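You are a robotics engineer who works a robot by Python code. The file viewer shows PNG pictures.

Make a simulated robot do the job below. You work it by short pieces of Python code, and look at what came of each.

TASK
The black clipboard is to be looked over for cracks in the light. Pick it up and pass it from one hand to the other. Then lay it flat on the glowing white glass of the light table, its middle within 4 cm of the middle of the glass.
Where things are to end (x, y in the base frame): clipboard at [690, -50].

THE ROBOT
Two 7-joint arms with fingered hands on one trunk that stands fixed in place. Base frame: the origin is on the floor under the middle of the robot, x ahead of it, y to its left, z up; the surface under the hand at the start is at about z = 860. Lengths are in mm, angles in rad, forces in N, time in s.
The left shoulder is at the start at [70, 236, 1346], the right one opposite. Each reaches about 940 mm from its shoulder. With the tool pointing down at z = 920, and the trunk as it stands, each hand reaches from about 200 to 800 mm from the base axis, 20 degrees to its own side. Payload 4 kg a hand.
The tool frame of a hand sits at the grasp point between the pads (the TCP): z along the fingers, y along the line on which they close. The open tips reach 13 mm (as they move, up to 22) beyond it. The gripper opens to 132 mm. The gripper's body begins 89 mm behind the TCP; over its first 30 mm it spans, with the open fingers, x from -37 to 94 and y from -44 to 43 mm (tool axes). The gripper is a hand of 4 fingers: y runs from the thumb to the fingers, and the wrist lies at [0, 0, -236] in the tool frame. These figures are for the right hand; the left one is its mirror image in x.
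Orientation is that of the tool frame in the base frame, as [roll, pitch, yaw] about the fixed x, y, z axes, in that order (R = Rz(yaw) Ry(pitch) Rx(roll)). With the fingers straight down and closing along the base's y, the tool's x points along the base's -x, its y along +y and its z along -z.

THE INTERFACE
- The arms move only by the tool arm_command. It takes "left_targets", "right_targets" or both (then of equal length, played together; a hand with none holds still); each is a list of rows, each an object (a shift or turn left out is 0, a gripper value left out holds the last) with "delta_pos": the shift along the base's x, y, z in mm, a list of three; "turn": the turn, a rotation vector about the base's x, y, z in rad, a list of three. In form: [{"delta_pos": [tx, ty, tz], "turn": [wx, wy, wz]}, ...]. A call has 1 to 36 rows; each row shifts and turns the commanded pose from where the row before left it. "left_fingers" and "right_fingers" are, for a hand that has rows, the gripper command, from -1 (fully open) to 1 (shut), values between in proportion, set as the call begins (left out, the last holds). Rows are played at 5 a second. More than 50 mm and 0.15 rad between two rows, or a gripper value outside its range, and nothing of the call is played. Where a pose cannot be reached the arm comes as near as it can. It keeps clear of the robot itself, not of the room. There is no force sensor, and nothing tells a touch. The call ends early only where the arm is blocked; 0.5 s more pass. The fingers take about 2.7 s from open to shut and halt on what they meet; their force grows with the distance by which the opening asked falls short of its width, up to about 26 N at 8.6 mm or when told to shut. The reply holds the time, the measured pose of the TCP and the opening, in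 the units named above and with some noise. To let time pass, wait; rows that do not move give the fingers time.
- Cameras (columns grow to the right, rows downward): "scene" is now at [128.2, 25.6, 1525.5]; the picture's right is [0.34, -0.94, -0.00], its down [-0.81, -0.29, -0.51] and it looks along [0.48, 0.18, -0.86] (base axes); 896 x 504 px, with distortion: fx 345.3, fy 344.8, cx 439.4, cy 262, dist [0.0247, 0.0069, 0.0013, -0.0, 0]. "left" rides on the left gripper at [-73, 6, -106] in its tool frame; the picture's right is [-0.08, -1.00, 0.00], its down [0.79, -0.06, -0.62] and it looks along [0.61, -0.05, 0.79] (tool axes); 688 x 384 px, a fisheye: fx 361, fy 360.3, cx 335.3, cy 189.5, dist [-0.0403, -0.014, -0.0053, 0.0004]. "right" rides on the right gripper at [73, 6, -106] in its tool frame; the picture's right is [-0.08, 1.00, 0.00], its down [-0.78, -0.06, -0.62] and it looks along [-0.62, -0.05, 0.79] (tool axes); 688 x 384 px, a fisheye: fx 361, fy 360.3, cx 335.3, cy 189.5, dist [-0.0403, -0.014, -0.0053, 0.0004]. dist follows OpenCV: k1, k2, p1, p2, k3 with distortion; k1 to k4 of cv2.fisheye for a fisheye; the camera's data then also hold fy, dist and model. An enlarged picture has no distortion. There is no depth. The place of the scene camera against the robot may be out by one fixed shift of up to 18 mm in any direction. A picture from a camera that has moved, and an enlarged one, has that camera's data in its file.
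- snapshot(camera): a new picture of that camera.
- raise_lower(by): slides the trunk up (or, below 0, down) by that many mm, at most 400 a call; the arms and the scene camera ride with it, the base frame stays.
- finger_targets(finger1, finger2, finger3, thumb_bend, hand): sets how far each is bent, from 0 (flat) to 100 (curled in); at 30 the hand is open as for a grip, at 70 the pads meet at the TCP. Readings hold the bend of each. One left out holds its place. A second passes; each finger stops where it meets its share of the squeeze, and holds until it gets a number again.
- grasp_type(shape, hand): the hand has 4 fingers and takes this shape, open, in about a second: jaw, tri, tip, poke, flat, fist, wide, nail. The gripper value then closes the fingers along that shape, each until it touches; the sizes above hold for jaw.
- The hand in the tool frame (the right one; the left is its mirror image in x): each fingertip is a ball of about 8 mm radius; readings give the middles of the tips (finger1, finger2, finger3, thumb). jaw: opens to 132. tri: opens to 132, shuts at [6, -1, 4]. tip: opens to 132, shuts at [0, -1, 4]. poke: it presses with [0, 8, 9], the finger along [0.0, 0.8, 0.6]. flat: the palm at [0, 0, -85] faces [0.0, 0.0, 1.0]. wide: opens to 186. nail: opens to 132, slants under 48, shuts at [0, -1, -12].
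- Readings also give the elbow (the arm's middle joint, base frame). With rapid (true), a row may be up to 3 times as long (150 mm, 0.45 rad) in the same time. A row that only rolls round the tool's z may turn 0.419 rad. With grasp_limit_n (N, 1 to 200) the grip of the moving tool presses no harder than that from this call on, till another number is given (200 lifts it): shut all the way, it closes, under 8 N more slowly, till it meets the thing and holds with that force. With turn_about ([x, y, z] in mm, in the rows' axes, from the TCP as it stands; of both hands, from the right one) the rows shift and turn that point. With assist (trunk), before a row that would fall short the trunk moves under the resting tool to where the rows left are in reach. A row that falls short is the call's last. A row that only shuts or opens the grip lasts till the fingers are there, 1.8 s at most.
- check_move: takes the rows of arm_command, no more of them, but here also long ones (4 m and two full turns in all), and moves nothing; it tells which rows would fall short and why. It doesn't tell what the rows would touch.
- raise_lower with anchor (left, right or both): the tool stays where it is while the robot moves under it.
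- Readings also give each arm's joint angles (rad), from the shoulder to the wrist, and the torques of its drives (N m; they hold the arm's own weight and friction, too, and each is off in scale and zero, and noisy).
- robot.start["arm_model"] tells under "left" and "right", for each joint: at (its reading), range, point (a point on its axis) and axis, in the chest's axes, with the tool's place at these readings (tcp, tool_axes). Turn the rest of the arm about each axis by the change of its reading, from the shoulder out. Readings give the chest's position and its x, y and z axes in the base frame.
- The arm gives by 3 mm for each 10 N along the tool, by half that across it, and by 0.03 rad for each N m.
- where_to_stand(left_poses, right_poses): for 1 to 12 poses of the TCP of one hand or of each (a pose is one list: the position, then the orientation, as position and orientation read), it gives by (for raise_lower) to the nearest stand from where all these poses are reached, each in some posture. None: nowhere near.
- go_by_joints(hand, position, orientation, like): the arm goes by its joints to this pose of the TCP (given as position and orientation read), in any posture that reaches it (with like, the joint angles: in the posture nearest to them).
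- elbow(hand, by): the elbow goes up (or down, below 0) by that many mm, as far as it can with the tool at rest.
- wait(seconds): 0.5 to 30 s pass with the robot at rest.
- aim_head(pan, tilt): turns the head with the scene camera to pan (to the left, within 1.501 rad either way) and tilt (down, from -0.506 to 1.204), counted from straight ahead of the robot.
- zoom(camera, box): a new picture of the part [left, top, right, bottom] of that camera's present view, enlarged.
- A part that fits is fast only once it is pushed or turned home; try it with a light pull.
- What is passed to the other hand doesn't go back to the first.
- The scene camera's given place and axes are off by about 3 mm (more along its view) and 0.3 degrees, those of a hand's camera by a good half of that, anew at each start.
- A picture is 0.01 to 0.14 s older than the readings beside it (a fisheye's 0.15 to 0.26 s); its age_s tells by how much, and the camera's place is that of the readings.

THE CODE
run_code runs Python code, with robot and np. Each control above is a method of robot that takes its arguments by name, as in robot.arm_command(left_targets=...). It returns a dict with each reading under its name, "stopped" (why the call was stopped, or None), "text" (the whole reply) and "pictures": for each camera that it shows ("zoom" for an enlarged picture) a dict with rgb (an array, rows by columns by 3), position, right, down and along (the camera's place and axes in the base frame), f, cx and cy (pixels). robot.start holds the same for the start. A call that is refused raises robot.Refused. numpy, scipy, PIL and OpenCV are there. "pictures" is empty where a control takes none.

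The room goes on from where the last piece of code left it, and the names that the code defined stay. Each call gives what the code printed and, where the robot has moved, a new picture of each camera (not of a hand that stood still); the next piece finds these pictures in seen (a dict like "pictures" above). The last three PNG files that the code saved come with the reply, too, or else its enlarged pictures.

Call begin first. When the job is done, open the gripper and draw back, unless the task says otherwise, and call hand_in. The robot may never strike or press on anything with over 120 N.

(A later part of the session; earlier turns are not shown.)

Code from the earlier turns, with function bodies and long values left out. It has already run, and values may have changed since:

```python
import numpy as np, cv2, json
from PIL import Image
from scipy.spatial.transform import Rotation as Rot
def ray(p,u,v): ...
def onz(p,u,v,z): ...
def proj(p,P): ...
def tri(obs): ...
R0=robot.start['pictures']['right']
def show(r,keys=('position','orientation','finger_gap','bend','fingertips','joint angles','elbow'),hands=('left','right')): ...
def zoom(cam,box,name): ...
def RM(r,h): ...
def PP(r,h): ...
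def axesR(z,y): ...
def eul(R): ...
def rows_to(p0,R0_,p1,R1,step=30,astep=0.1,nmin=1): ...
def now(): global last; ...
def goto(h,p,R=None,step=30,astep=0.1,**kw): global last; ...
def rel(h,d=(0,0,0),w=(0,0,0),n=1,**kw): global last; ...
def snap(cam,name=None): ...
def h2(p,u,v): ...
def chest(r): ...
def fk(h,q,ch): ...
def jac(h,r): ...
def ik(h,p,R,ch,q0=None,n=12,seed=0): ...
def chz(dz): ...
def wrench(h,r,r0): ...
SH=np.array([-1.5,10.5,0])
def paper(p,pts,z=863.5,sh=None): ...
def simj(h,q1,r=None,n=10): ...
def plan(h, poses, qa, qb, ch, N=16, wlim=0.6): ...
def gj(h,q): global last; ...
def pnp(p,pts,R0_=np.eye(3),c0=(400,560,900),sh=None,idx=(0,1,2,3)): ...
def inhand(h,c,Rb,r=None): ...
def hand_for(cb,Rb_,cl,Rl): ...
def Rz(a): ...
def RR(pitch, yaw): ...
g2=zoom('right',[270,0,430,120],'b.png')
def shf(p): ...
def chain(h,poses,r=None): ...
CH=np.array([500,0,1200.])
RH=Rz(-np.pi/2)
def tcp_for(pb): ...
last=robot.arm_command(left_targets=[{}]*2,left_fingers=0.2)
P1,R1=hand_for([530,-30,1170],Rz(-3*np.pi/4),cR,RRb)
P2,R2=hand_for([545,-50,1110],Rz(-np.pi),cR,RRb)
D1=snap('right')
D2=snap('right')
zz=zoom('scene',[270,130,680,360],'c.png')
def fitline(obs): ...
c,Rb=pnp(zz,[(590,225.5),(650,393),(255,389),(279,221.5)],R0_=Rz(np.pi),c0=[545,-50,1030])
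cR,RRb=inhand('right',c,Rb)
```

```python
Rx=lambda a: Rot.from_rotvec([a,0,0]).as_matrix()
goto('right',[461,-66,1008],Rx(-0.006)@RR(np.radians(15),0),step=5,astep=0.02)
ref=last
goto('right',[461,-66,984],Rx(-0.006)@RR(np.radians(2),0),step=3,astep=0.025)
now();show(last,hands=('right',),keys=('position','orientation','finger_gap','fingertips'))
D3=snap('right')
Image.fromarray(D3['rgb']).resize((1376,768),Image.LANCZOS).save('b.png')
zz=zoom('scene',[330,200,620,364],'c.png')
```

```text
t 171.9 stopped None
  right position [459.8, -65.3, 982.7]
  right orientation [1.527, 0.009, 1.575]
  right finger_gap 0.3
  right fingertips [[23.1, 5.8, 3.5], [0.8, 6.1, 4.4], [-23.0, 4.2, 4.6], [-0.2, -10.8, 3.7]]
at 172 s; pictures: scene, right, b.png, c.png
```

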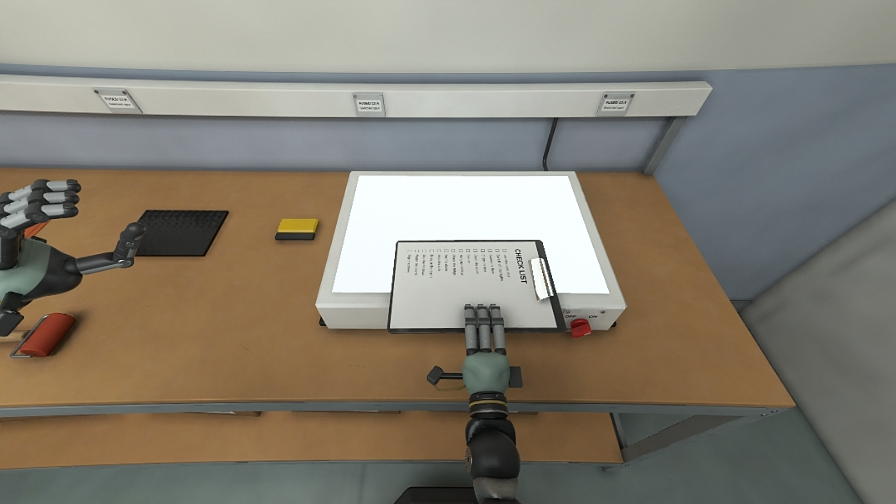

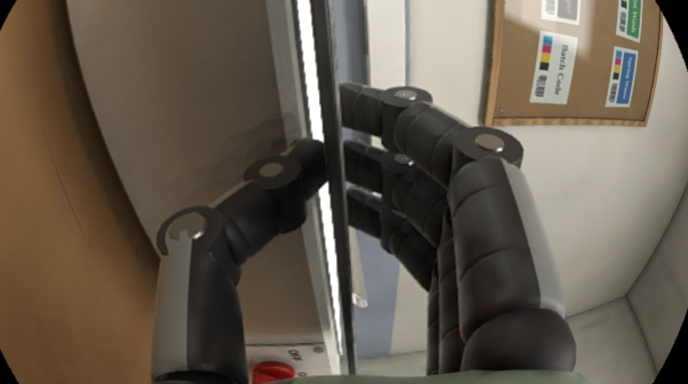

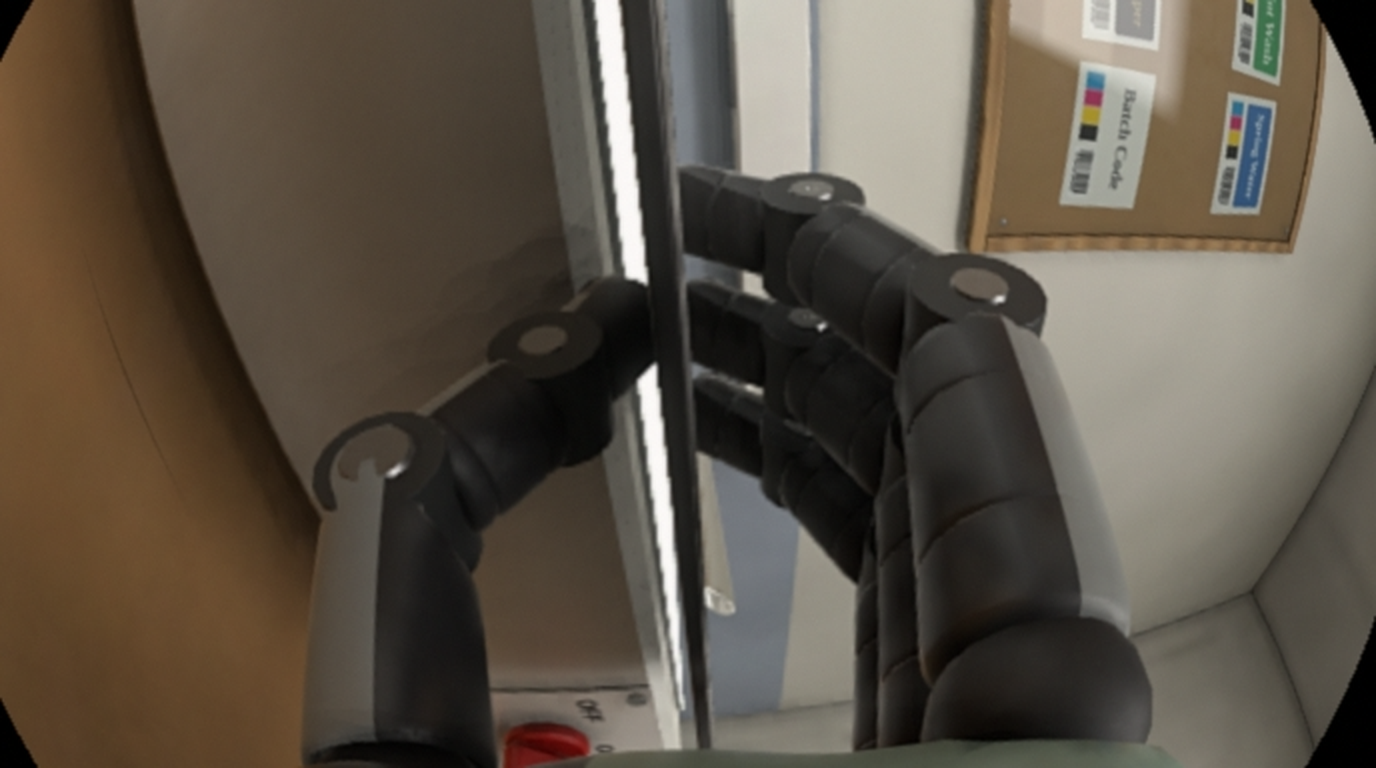

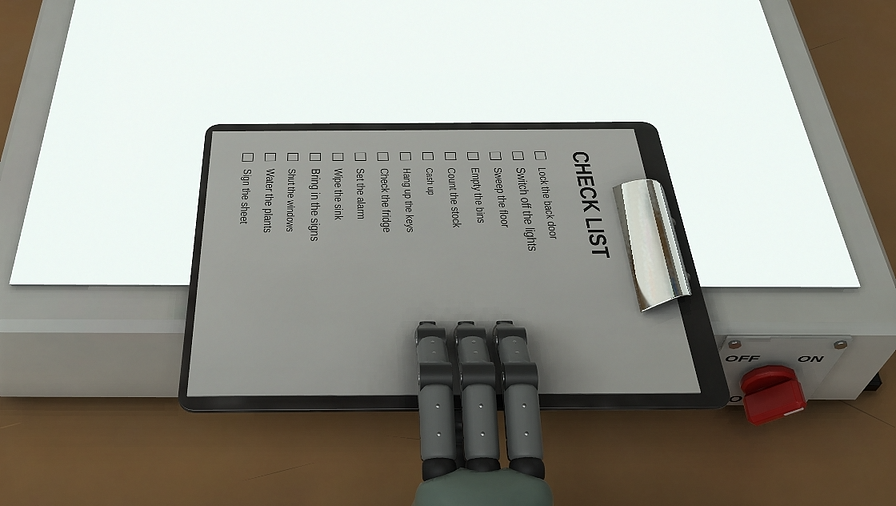

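```python
c,Rb=pnp(zz,[(633,129),(701,393),(188,396),(213,131)],R0_=Rz(np.pi),c0=[535,-50,980])
inhand('right',c,Rb)
print('glass front',fitline([h2(D2,271,10),h2(D2,318,200),h2(D2,386,400),h2(D1,100,485),(g2,400,201),(g2,680,176),h2(D3,594,10),h2(D3,622,270),h2(D3,640,430),h2(D3,678,700)]))
print('box front',fitline([h2(D2,184,10),h2(D2,228,200),h2(D2,320,420),(g2,300,54),h2(D3,534,10),h2(D3,570,270),h2(D3,610,500)]))
ref=last
for i in range(3):
    rel('right',[1,0,-1.7]);print(PP(last,'right'),wrench('right',last,ref).round(1),last['right_fingertips'])
now()
D4=snap('right')
Image.fromarray(D4['rgb']).resize((1376,768),Image.LANCZOS).save('b.png')
zz=zoom('scene',[330,200,620,364],'c.png')
```

```text
centre [532.8 -47.2 977.1] rpy deg [  -0.1   -1.7 -179.4] res 0.4 corner z [973.7 979.9 980.4 974.3]
right pinch in board frame [69.2 17.4  2.8] tool z in board [-0.997  0.005  0.073] tool y in board [ 0.073 -0.011  0.997]
glass front (array([512.6, 972.3]), array([-0.3, -0.3, -0.6,  1.4, -0.1, -0.3,  0.2,  0. , -0.4,  0.2]))
box front (array([482.4, 963.9]), array([ 0.1, -0.7,  0.1,  0.1,  0.3,  0.1,  0.1]))
[462.4 -65.5 981.3] [-0.5  0.1 -0.1] [[23.1, 5.8, 3.5], [0.8, 6.1, 4.4], [-23.0, 4.2, 4.6], [-0.2, -10.8, 3.7]]
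[463.3 -65.5 979.4] [-1.9 -0.5  0.3] [[23.1, 5.8, 3.5], [0.8, 6.1, 4.4], [-23.0, 4.2, 4.6], [-0.2, -10.8, 3.7]]
[462.5 -64.4 978. ] [ 0.   0.4 -0.9] [[23.1, 5.8, 3.5], [0.8, 6.1, 4.4], [-23.0, 4.2, 4.6], [-0.2, -10.8, 3.7]]
at 174 s; pictures: scene, right, b.png, c.png
```

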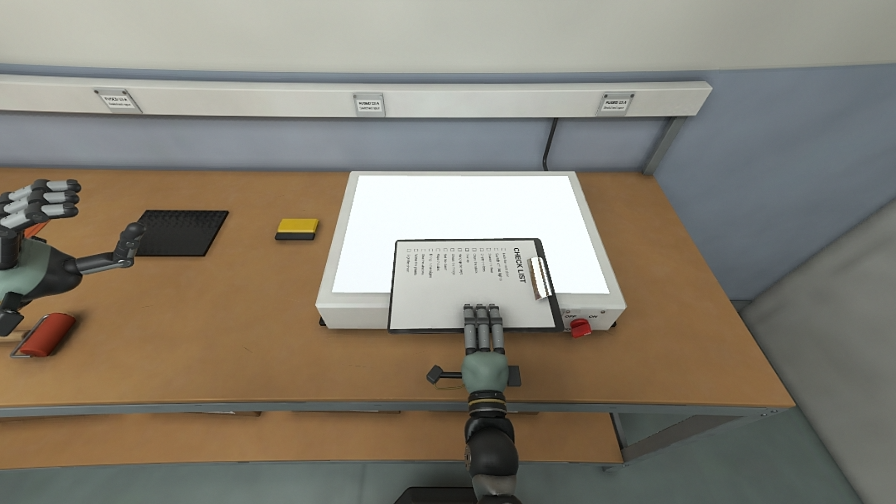

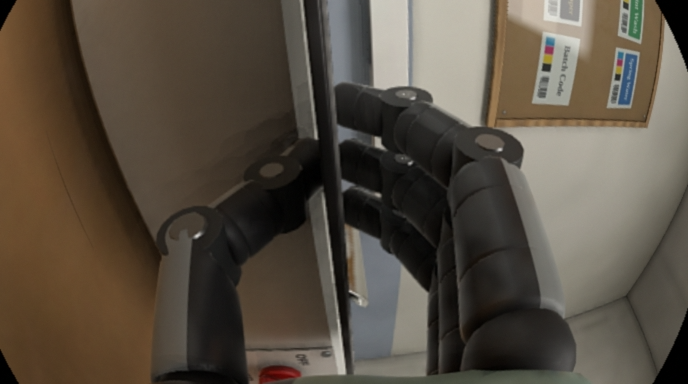

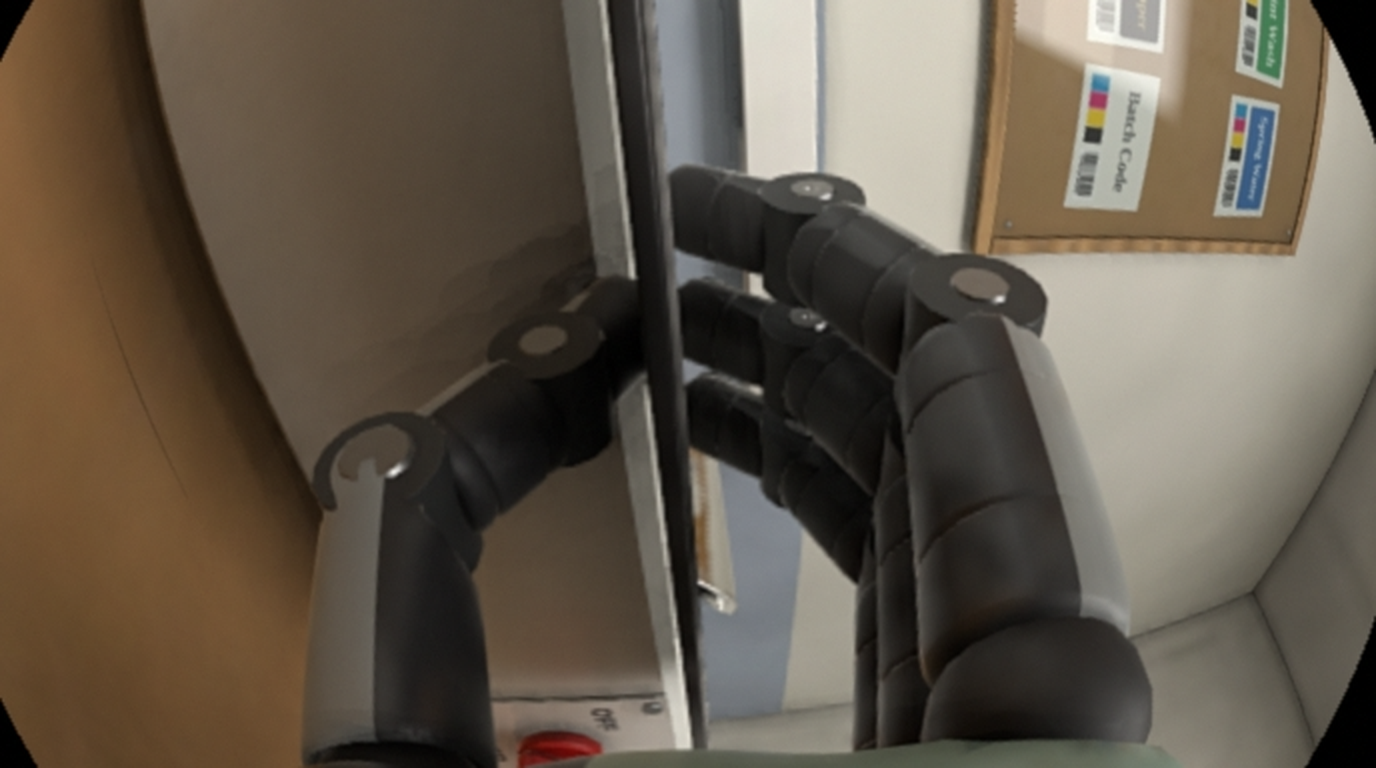

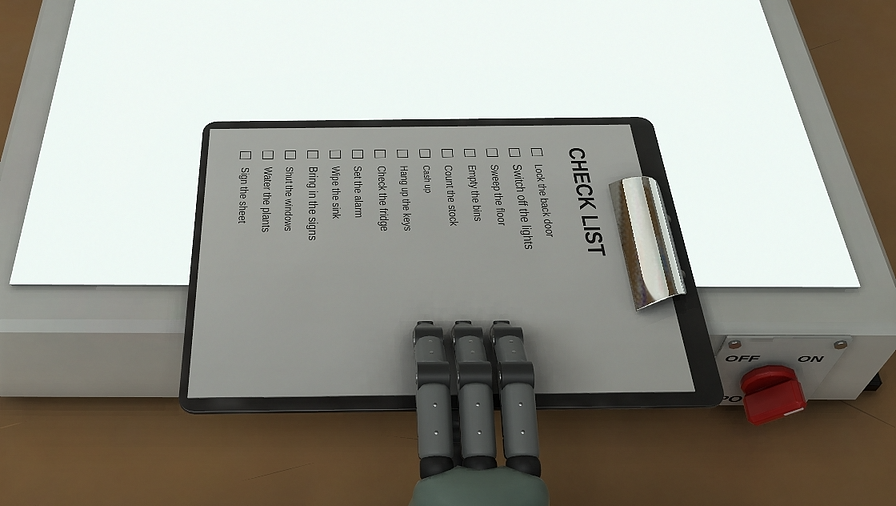

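```python
c,Rb=pnp(zz,[(630,125),(695,391),(188,398),(210,129)],R0_=Rz(np.pi),c0=[535,-50,980])
for g in (0.88,0.5):
    last=robot.arm_command(right_targets=[{}]*2,right_fingers=g);now()
    print(g,last['right_finger_gap'],last['right_fingertips'])
zz=zoom('scene',[330,200,620,364],'c.png')
```

```text
centre [535.9 -45.5 974. ] rpy deg [   0.1   -0.1 -179.1] res 0.3 corner z [974.2 974.5 973.8 973.5]
0.88 7.5 [[23.8, 9.1, 4.1], [-0.3, 8.4, 4.4], [-22.7, 8.8, 4.1], [0.1, -14.5, 3.7]]
0.5 32.5 [[22.8, 23.6, 5.1], [-0.4, 24.3, 5.0], [-22.7, 23.9, 4.5], [0.2, -25.9, 4.3]]
at 177 s; pictures: scene, right, c.png
```

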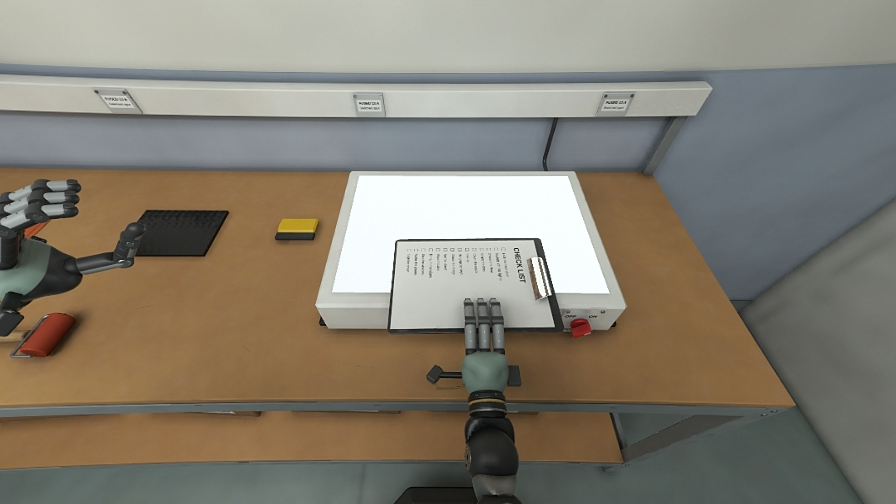

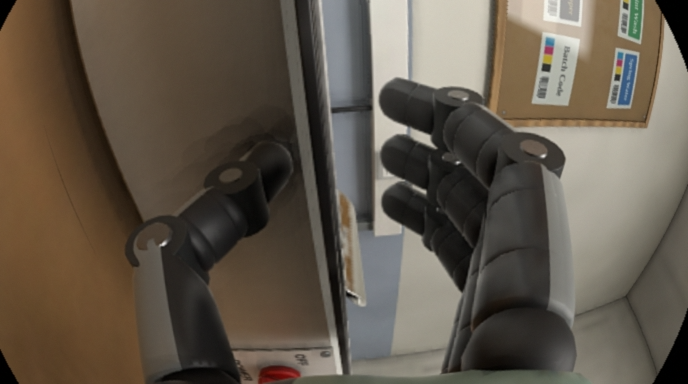

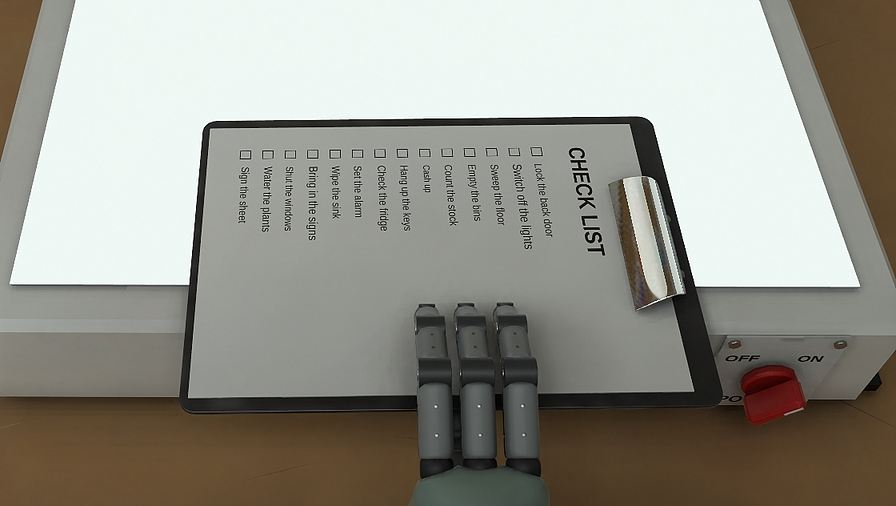

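```python
rel('right',[-85,0,0],n=8)
show(last,hands=('right',),keys=('position','joint angles','elbow'))
for deg in (60,75):
    Rp=RR(np.radians(-deg),0)
    tp=lambda tip: np.array(tip,float)-Rp@np.array([0,74,5])
    print(deg,tp([405,-58,975]))
    for tip in ([405,-58,975],[570,-58,982]):
        for o in ik('right',tp(tip),Rp,chest(last),n=6): print('  ',tip,round(o[0],2),o[1].round(2),o[2].round())
    print(robot.check_move(right_targets=chain('right',[([380,-60,1060],RR(0,0)),(tp([420,-58,1080]),Rp),(tp([400,-58,975]),Rp),(tp([570,-58,982]),Rp)]))['text'])
```

```text
t 180.2 stopped None
  right position [380.0, -65.7, 978.2]
  right joint angles [-0.719, 0.098, -0.672, 2.039, 0.567, 0.387, -0.22]
  right elbow [-139.7, -247.9, 1066.8]
60 [338.414 -58.    942.33 ]
   [405, -58, 975] 0.12 [ 1.81 -0.28 -2.31  2.4  -1.31 -0.66 -2.02] [ 389. -113. 1403.]
   [405, -58, 975] 0.09 [ 0.22  0.56 -1.13  2.42 -0.23 -1.8   1.43] [ 147. -395. 1048.]
   [570, -58, 982] 0.33 [ 0.22  0.28 -0.73  2.08  0.01 -1.67  0.76] [ 165. -309. 1021.]
   [570, -58, 982] 0.33 [ 0.28  0.33 -0.84  2.08  0.28 -1.68  0.62] [ 180. -323. 1029.]
   [570, -58, 982] 0.08 [ 1.8   0.18 -2.24  2.03 -1.02 -0.57 -2.92] [ 408. -270. 1406.]
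right hand would fall short: row 2, 3, 4 (row 2: the arm would meet the robot's body; short by 27.0 mm and 0.942 rad; another posture of the arm reaches the last pose; with assist the robot looks for a place from which the rows are in reach)
right fingertips at the last pose, as now bent (base frame): [[526.0, -35.0, 957.0], [526.0, -58.0, 957.0], [526.0, -81.0, 957.0], [482.0, -58.0, 933.0]]
75 [332.227 -58.    960.677]
   [405, -58, 975] 0.13 [ 1.87  0.06 -2.17  2.39 -1.11 -0.4  -2.49] [ 404. -228. 1432.]
   [570, -58, 982] 0.04 [ 0.3   0.12 -0.65  1.99  0.32 -1.97  0.36] [ 194. -256. 1023.]
   [570, -58, 982] 0.0 [ 1.99  0.14 -2.35  1.96 -0.81 -0.11 -3.  ] [ 392. -259. 1468.]
right hand would fall short: row 2, 3, 4 (row 2: the arm would meet the robot's body; short by 31.0 mm and 1.204 rad; another posture of the arm reaches the last pose; with assist the robot looks for a place from which the rows are in reach)
right fingertips at the last pose, as now bent (base frame): [[521.0, -35.0, 969.0], [521.0, -58.0, 969.0], [521.0, -81.0, 969.0], [472.0, -58.0, 957.0]]
at 180 s; pictures: scene, right
```

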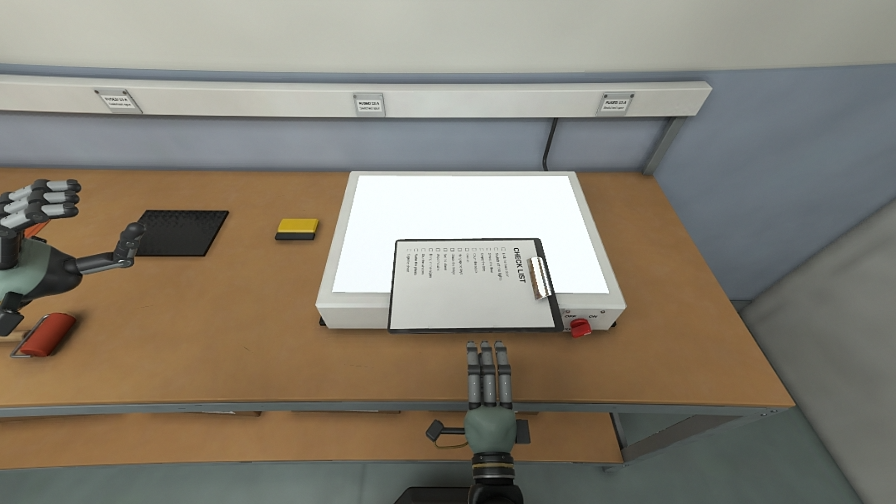

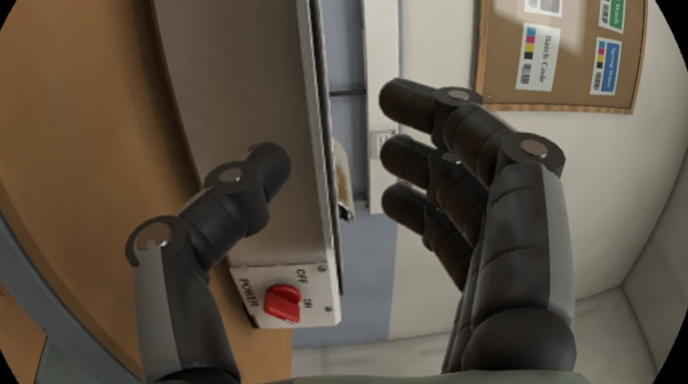

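```python
Rq=Rz(np.radians(8.7+0.5))@axesR([0,0,-1],[0,1,0])
midR=np.array([-11.5,-1,0])
def tq(x,y,z): return np.array([x,y,z],float)-Rq@midR
for P in (tq(405,-58,982),tq(570,-58,986)):
    for o in ik('right',P,Rq,chest(last),n=8): print('  ',P.round(),round(o[0],2),o[1].round(2),o[2].round())
path=[([380,-70,1100],RR(0,0)),([450,-90,1130],RR(0,np.pi/4)),([470,-100,1130],RR(-0.2,np.pi/2)),(tq(430,-70,1100),Rq),(tq(400,-58,982),Rq),(tq(570,-58,986),Rq),(tq(520,-100,1150),Rq)]
print(robot.check_move(right_targets=chain('right',path))['text'])
```

```text
[558. -59. 986.] 0.35 [ 1.8   0.2  -2.1   1.48 -1.11  0.27  1.12] [ 406. -275. 1410.]
right hand would fall short: row 1, 2 (row 1: the arm would meet the robot's body; short by 11.0 mm and 0.0 rad; another posture of the arm reaches the last pose; with assist the robot looks for a place from which the rows are in reach)
right fingertips at the last pose, as now bent (base frame): [[481.0, -81.0, 1145.0], [504.0, -77.0, 1145.0], [527.0, -73.0, 1145.0], [512.0, -126.0, 1146.0]]
at 180 s; pictures: scene
```

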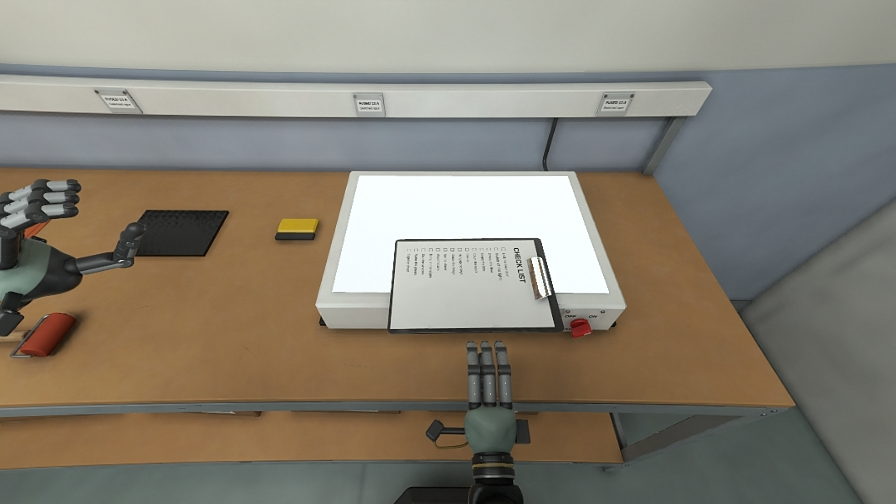

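```python
path=[([385,-150,1060],RR(0,0)),([450,-190,1130],RR(0,np.pi/4)),([470,-150,1130],RR(-0.2,np.pi/2)),(tq(430,-70,1100),Rq),(tq(400,-58,982),Rq),(tq(570,-58,986),Rq),(tq(520,-100,1150),Rq)]
ck=robot.check_move(right_targets=chain('right',path))['text'];print(ck)
if ck.startswith('every'):
    for P,R in path[:4]:
        goto('right',P,R,step=25,astep=0.08)
        print(PP(last,'right'),np.array(P).round(),last['right_joint angles'],last['right_elbow'])
        if np.linalg.norm(PP(last,'right')-P)>10: break
```

```text
every row is in reach
right fingertips at the last pose, as now bent (base frame): [[481.0, -81.0, 1145.0], [504.0, -77.0, 1145.0], [527.0, -73.0, 1145.0], [512.0, -126.0, 1146.0]]
[ 384.  -149.9 1059.9] [ 385 -150 1060] [-0.827, 0.264, -0.571, 2.417, 0.564, 0.12, -0.22] [-159.8, -310.1, 1098.9]
[ 451.  -190.3 1130.4] [ 450 -190 1130] [-0.796, 1.204, 0.11, 2.367, 0.164, 0.22, 0.869] [5.8, -559.1, 1237.7]
[ 468.8 -149.9 1128.7] [ 470 -150 1130] [0.487, 1.131, -0.562, 1.885, -0.848, 0.782, 0.757] [170.2, -540.4, 1214.6]
[ 418.9  -71.1 1102.2] [ 418.  -71. 1100.] [1.908, 0.433, -1.719, 2.105, -1.41, 0.26, 1.511] [379.5, -348.0, 1449.8]
at 191 s; pictures: scene, right
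```

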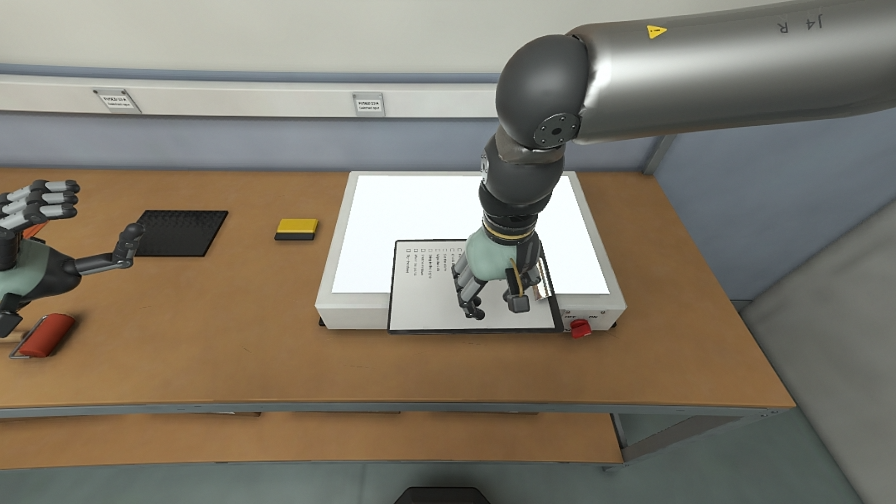

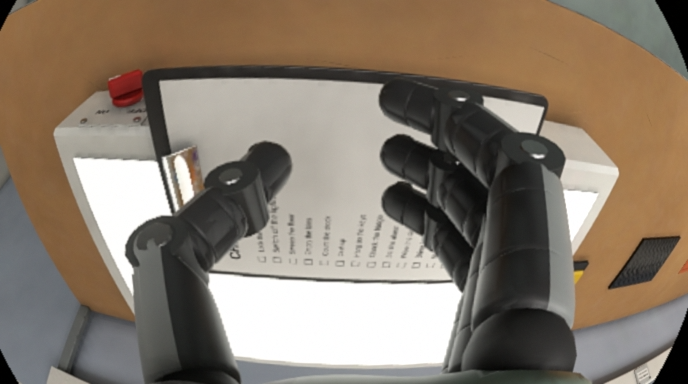

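```python
goto('right',tq(400,-56,1020),Rq,step=20,right_fingers=-1)
last=robot.wait(seconds=1.5)
p=snap('right','a.png')
goto('right',tq(400,-56,979),Rq,step=10)
now();show(last,hands=('right',),keys=('position','orientation','finger_gap','fingertips'))
def tips(h='right'): return (PP(last,h)+np.array(last[h+'_fingertips'])@RM(last,h).T).round(1)
print(tips())
ref=last
rel('right',[67,0,0],n=14)
print(tips(),wrench('right',last,ref).round(1))
zz=zoom('scene',[330,190,620,354],'c.png')
```

```text
t 196.4 stopped None
  right position [388.1, -56.5, 975.8]
  right orientation [-3.14, 0.003, -2.982]
  right finger_gap 132.1
  right fingertips [[23.0, 73.8, 4.8], [0.2, 74.7, 4.9], [-23.1, 73.9, 4.8], [-0.4, -75.0, 3.7]]
[[ 353.7   12.7  970.8]
 [ 376.    17.2  970.8]
 [ 399.2   20.1  971. ]
 [ 400.4 -130.5  972.2]]
[[ 422.8   13.3  972.1]
 [ 445.2   17.7  972.1]
 [ 468.3   20.6  972.3]
 [ 468.7 -131.6  972.7]] [-2.  -0.8 -0.7]
at 199 s; pictures: scene, right, a.png, c.png
```

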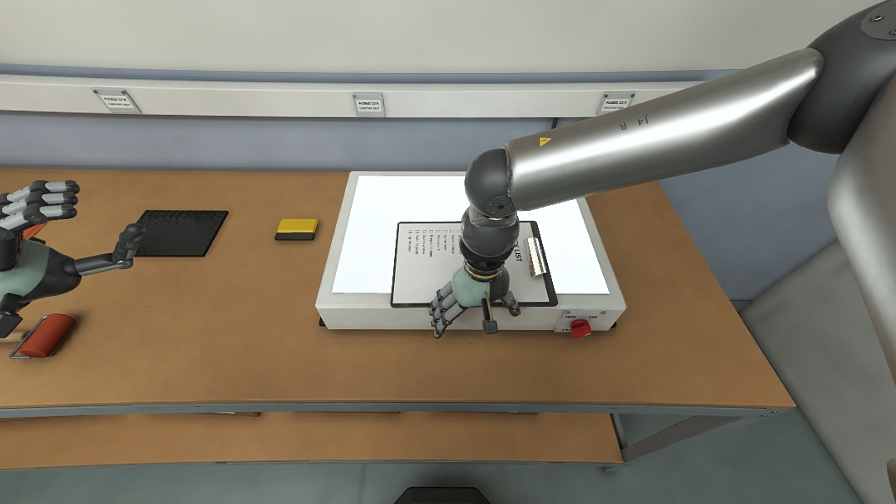

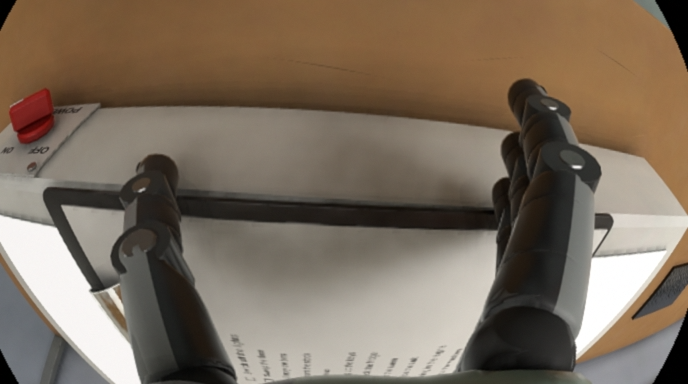

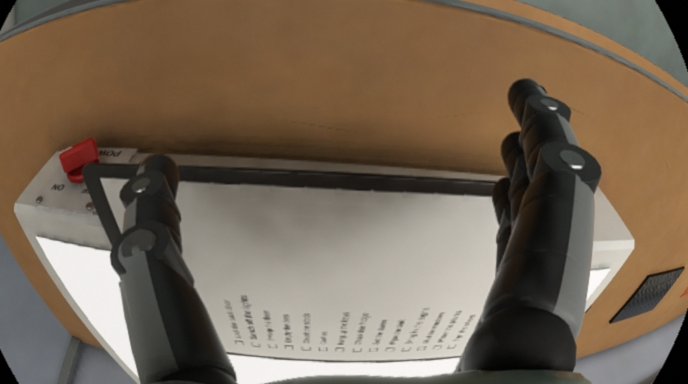

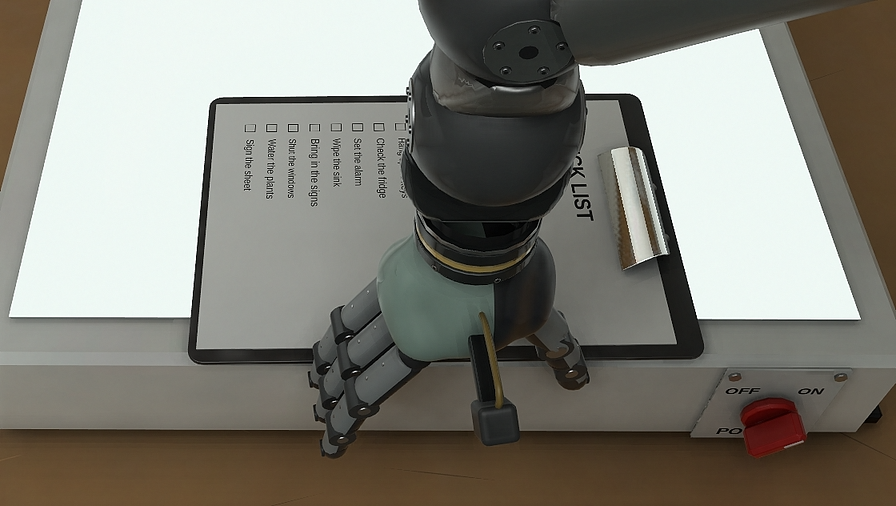

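```python
c,Rb=pnp(zz,[(616,100),(676,344),(197,349),(216,103)],R0_=Rz(np.pi),c0=[590,-50,975])
rel('right',[-3,0,0])
rel('right',[0,0,9],n=2);now()
print(tips())
dz=981.3-tips()[2:,2].mean()
if abs(dz)>0.7: rel('right',[0,0,dz])
ref=last
for d in (25,25):
    rel('right',[d,0,0],n=5)
    print(tips()[2:].tolist(),wrench('right',last,ref).round(1),last['right_bend'])
zz=zoom('scene',[330,170,620,334],'c.png')
```

```text
centre [592.8 -46.1 972.4] rpy deg [  -0.3    0.6 -179. ] res 0.4 corner z [972.7 970.5 972.2 974.4]
[[ 420.    12.1  981. ]
 [ 442.3   16.6  981. ]
 [ 465.5   19.5  981.2]
 [ 466.4 -130.7  981.5]]
[[489.9, 19.3, 980.5], [491.2, -132.4, 981.4]] [-0.7 -0.   0.4] [30.0, 30.0, 30.0, 26.0]
[[514.4, 19.0, 979.9], [516.0, -132.6, 980.8]] [-2.3  0.3 -0.1] [30.0, 30.0, 30.0, 27.0]
at 204 s; pictures: scene, right, c.png
```

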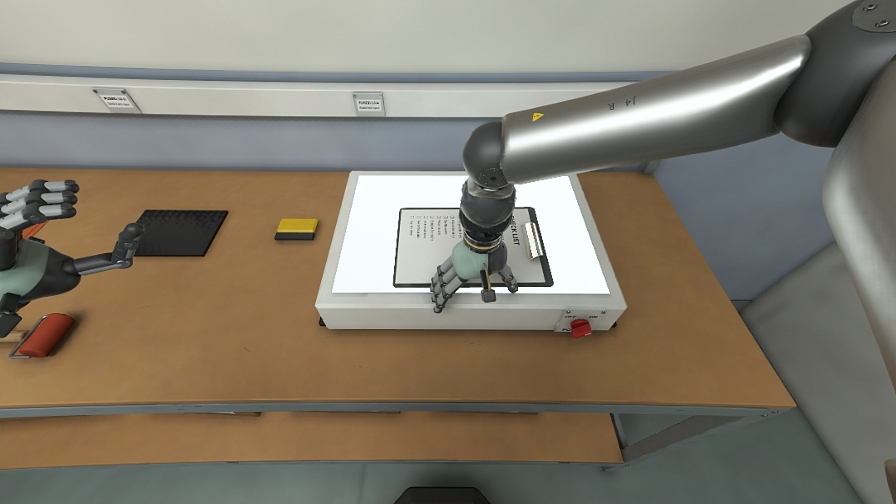

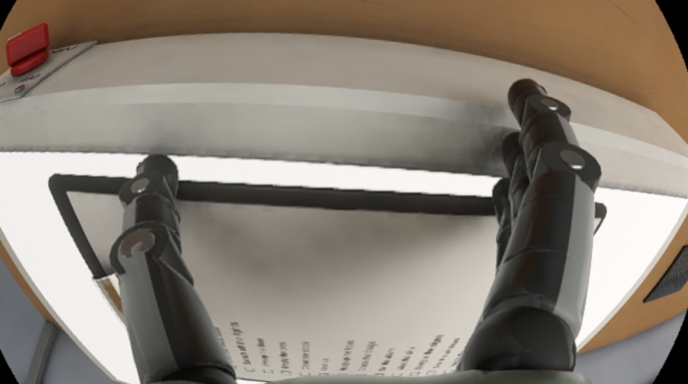

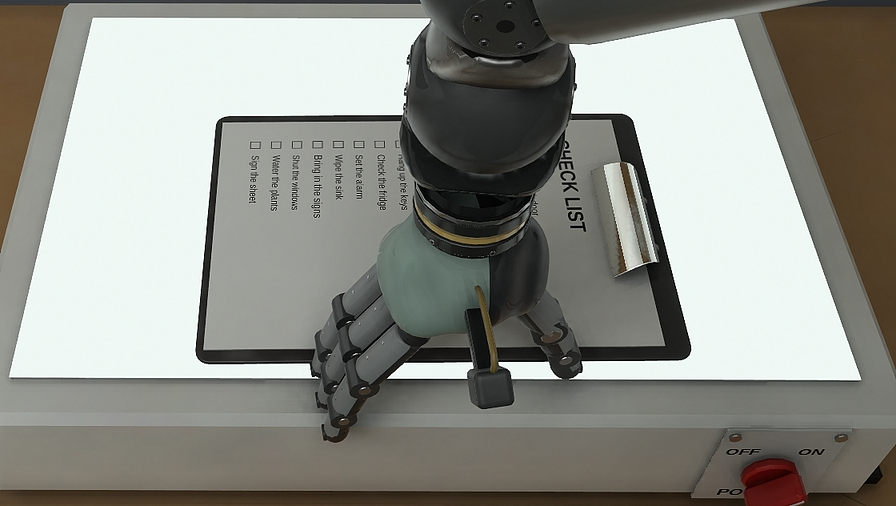

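```python
c,Rb=pnp(zz,[(611,120),(665,346),(204,350),(222,122.5)],R0_=Rz(np.pi),c0=[630,-50,975])
d=690-c[0]
for i in range(2):
    rel('right',[d/2,0,0.4 if i==0 else 0],n=6)
    print(tips()[2:].tolist(),wrench('right',last,ref).round(1),last['right_bend'])
rel('right',[-6,0,3])
rel('right',[-10,0,70],n=3)
print(robot.check_move(right_targets=[{'delta_pos':[-40,-330,90]}])['text'])
zz=zoom('scene',[330,160,620,324],'c.png')
```

```text
centre [636.1 -47.1 973.7] rpy deg [   0.     0.3 -179.3] res 0.4 corner z [974.4 973.1 973.  974.2]
[[541.3, 21.2, 980.5], [542.6, -130.5, 981.4]] [-1.5  2.1 -2.9] [30.0, 30.0, 30.0, 28.0]
[[568.4, 20.4, 979.4], [568.9, -131.9, 981.2]] [-2.3  2.  -2.6] [30.0, 30.0, 30.0, 28.0]
every row is in reach
right fingertips at the last pose, as now bent (base frame): [[467.0, -318.0, 1144.0], [490.0, -314.0, 1144.0], [513.0, -311.0, 1144.0], [514.0, -462.0, 1145.0]]
at 210 s; pictures: scene, right, c.png
```

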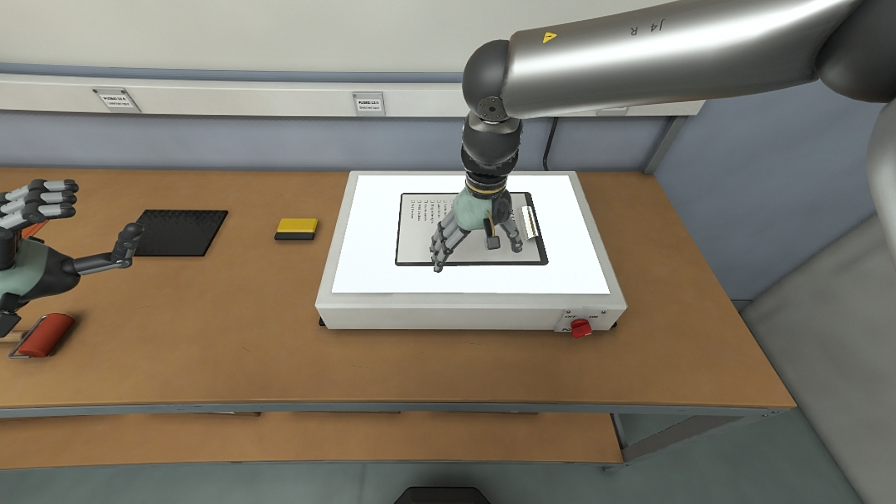

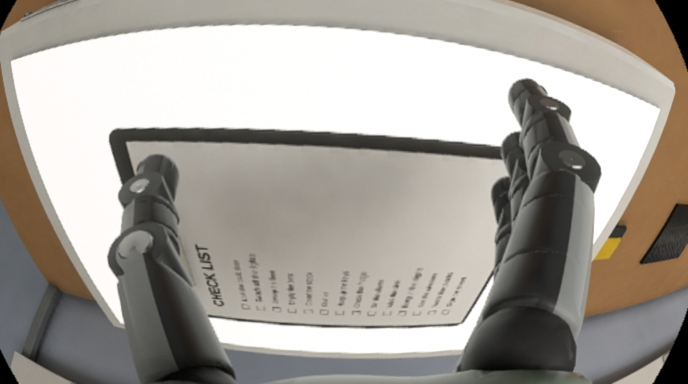

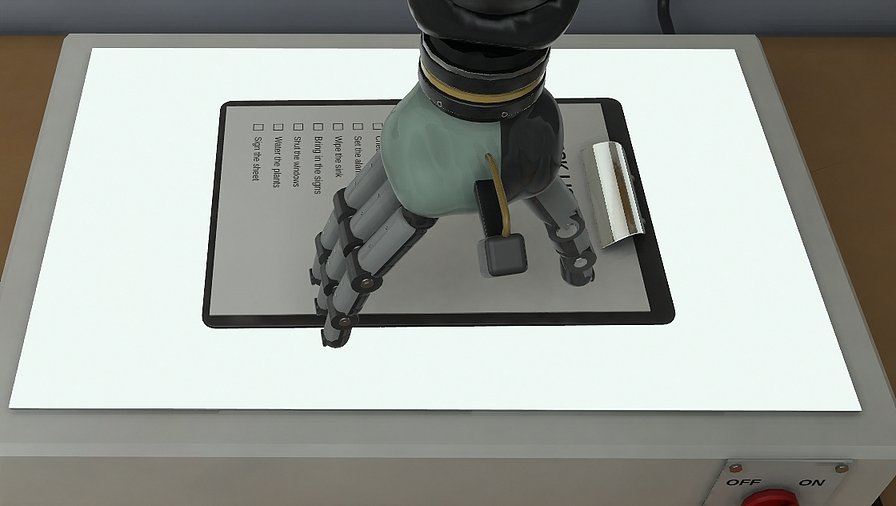

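```python
rel('right',[-40,-330,90],n=11)
last=robot.arm_command(left_targets=[{}],left_fingers=-1)
last=robot.wait(seconds=2)
show(last,keys=('position','finger_gap'))
G=np.array([onz(zz,u,v,972.5)+SH for u,v in ((9,408),(861,411),(735,49),(92,48))]);print('glass',G[:,:2].round(1).tolist(),G.mean(0).round(1))
c,Rb=pnp(zz,[(601,103.5),(650,311),(210,315.5),(226,106)],R0_=Rz(np.pi),c0=[690,-50,975])
print('board middle',(c+Rb@[0,5,0]).round(1))
zf=zoom('scene',[300,150,650,348],'c.png')
last=robot.aim_head(pan=0.347,tilt=1.028)
```

```text
t 217.1 stopped None
  left position [457.7, 432.0, 1227.3]
  left finger_gap 131.8
  right position [501.8, -389.9, 1149.2]
  right finger_gap 131.3
glass [[508.2, 220.9], [507.2, -315.3], [868.3, -318.7], [867.8, 220.8]] [687.9 -48.1 972.5]
centre [689.4 -47.  973.9] rpy deg [   0.2    0.5 -179.3] res 0.7 corner z [975.2 973.5 972.7 974.4]
board middle [689.4 -52.  973.9]
at 218 s; pictures: scene, right, left, c.png
```

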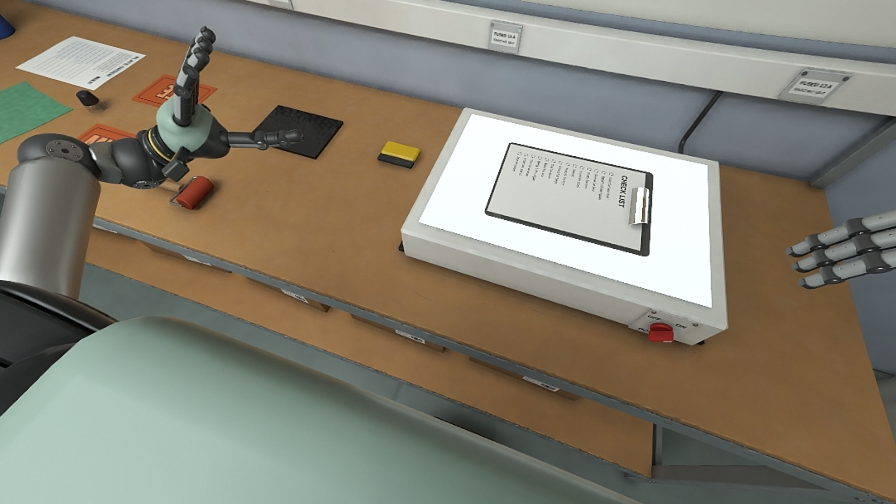

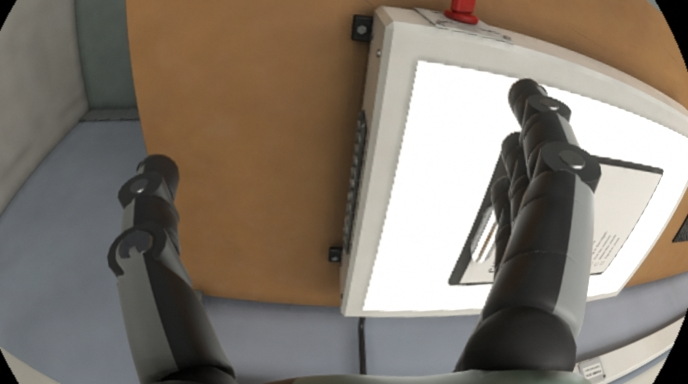

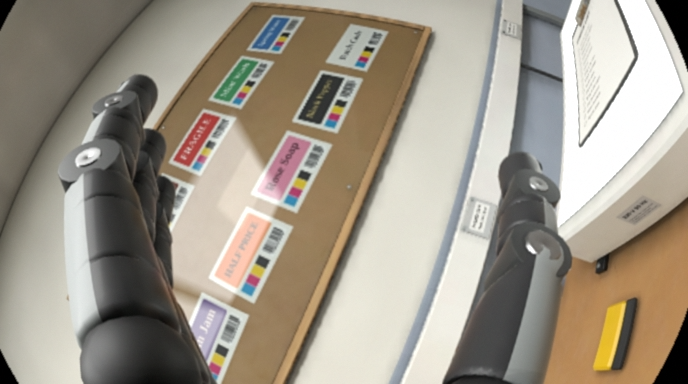

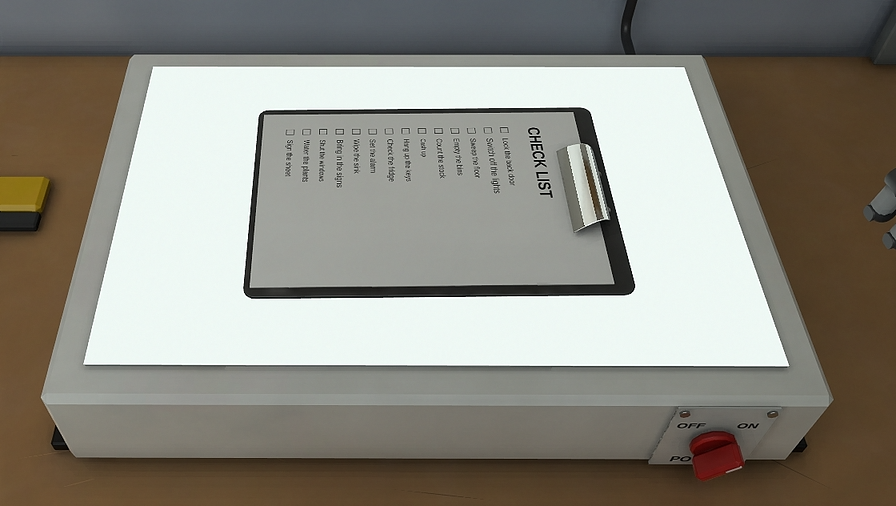

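Request:
hand_in()

```text
Handed in.
```

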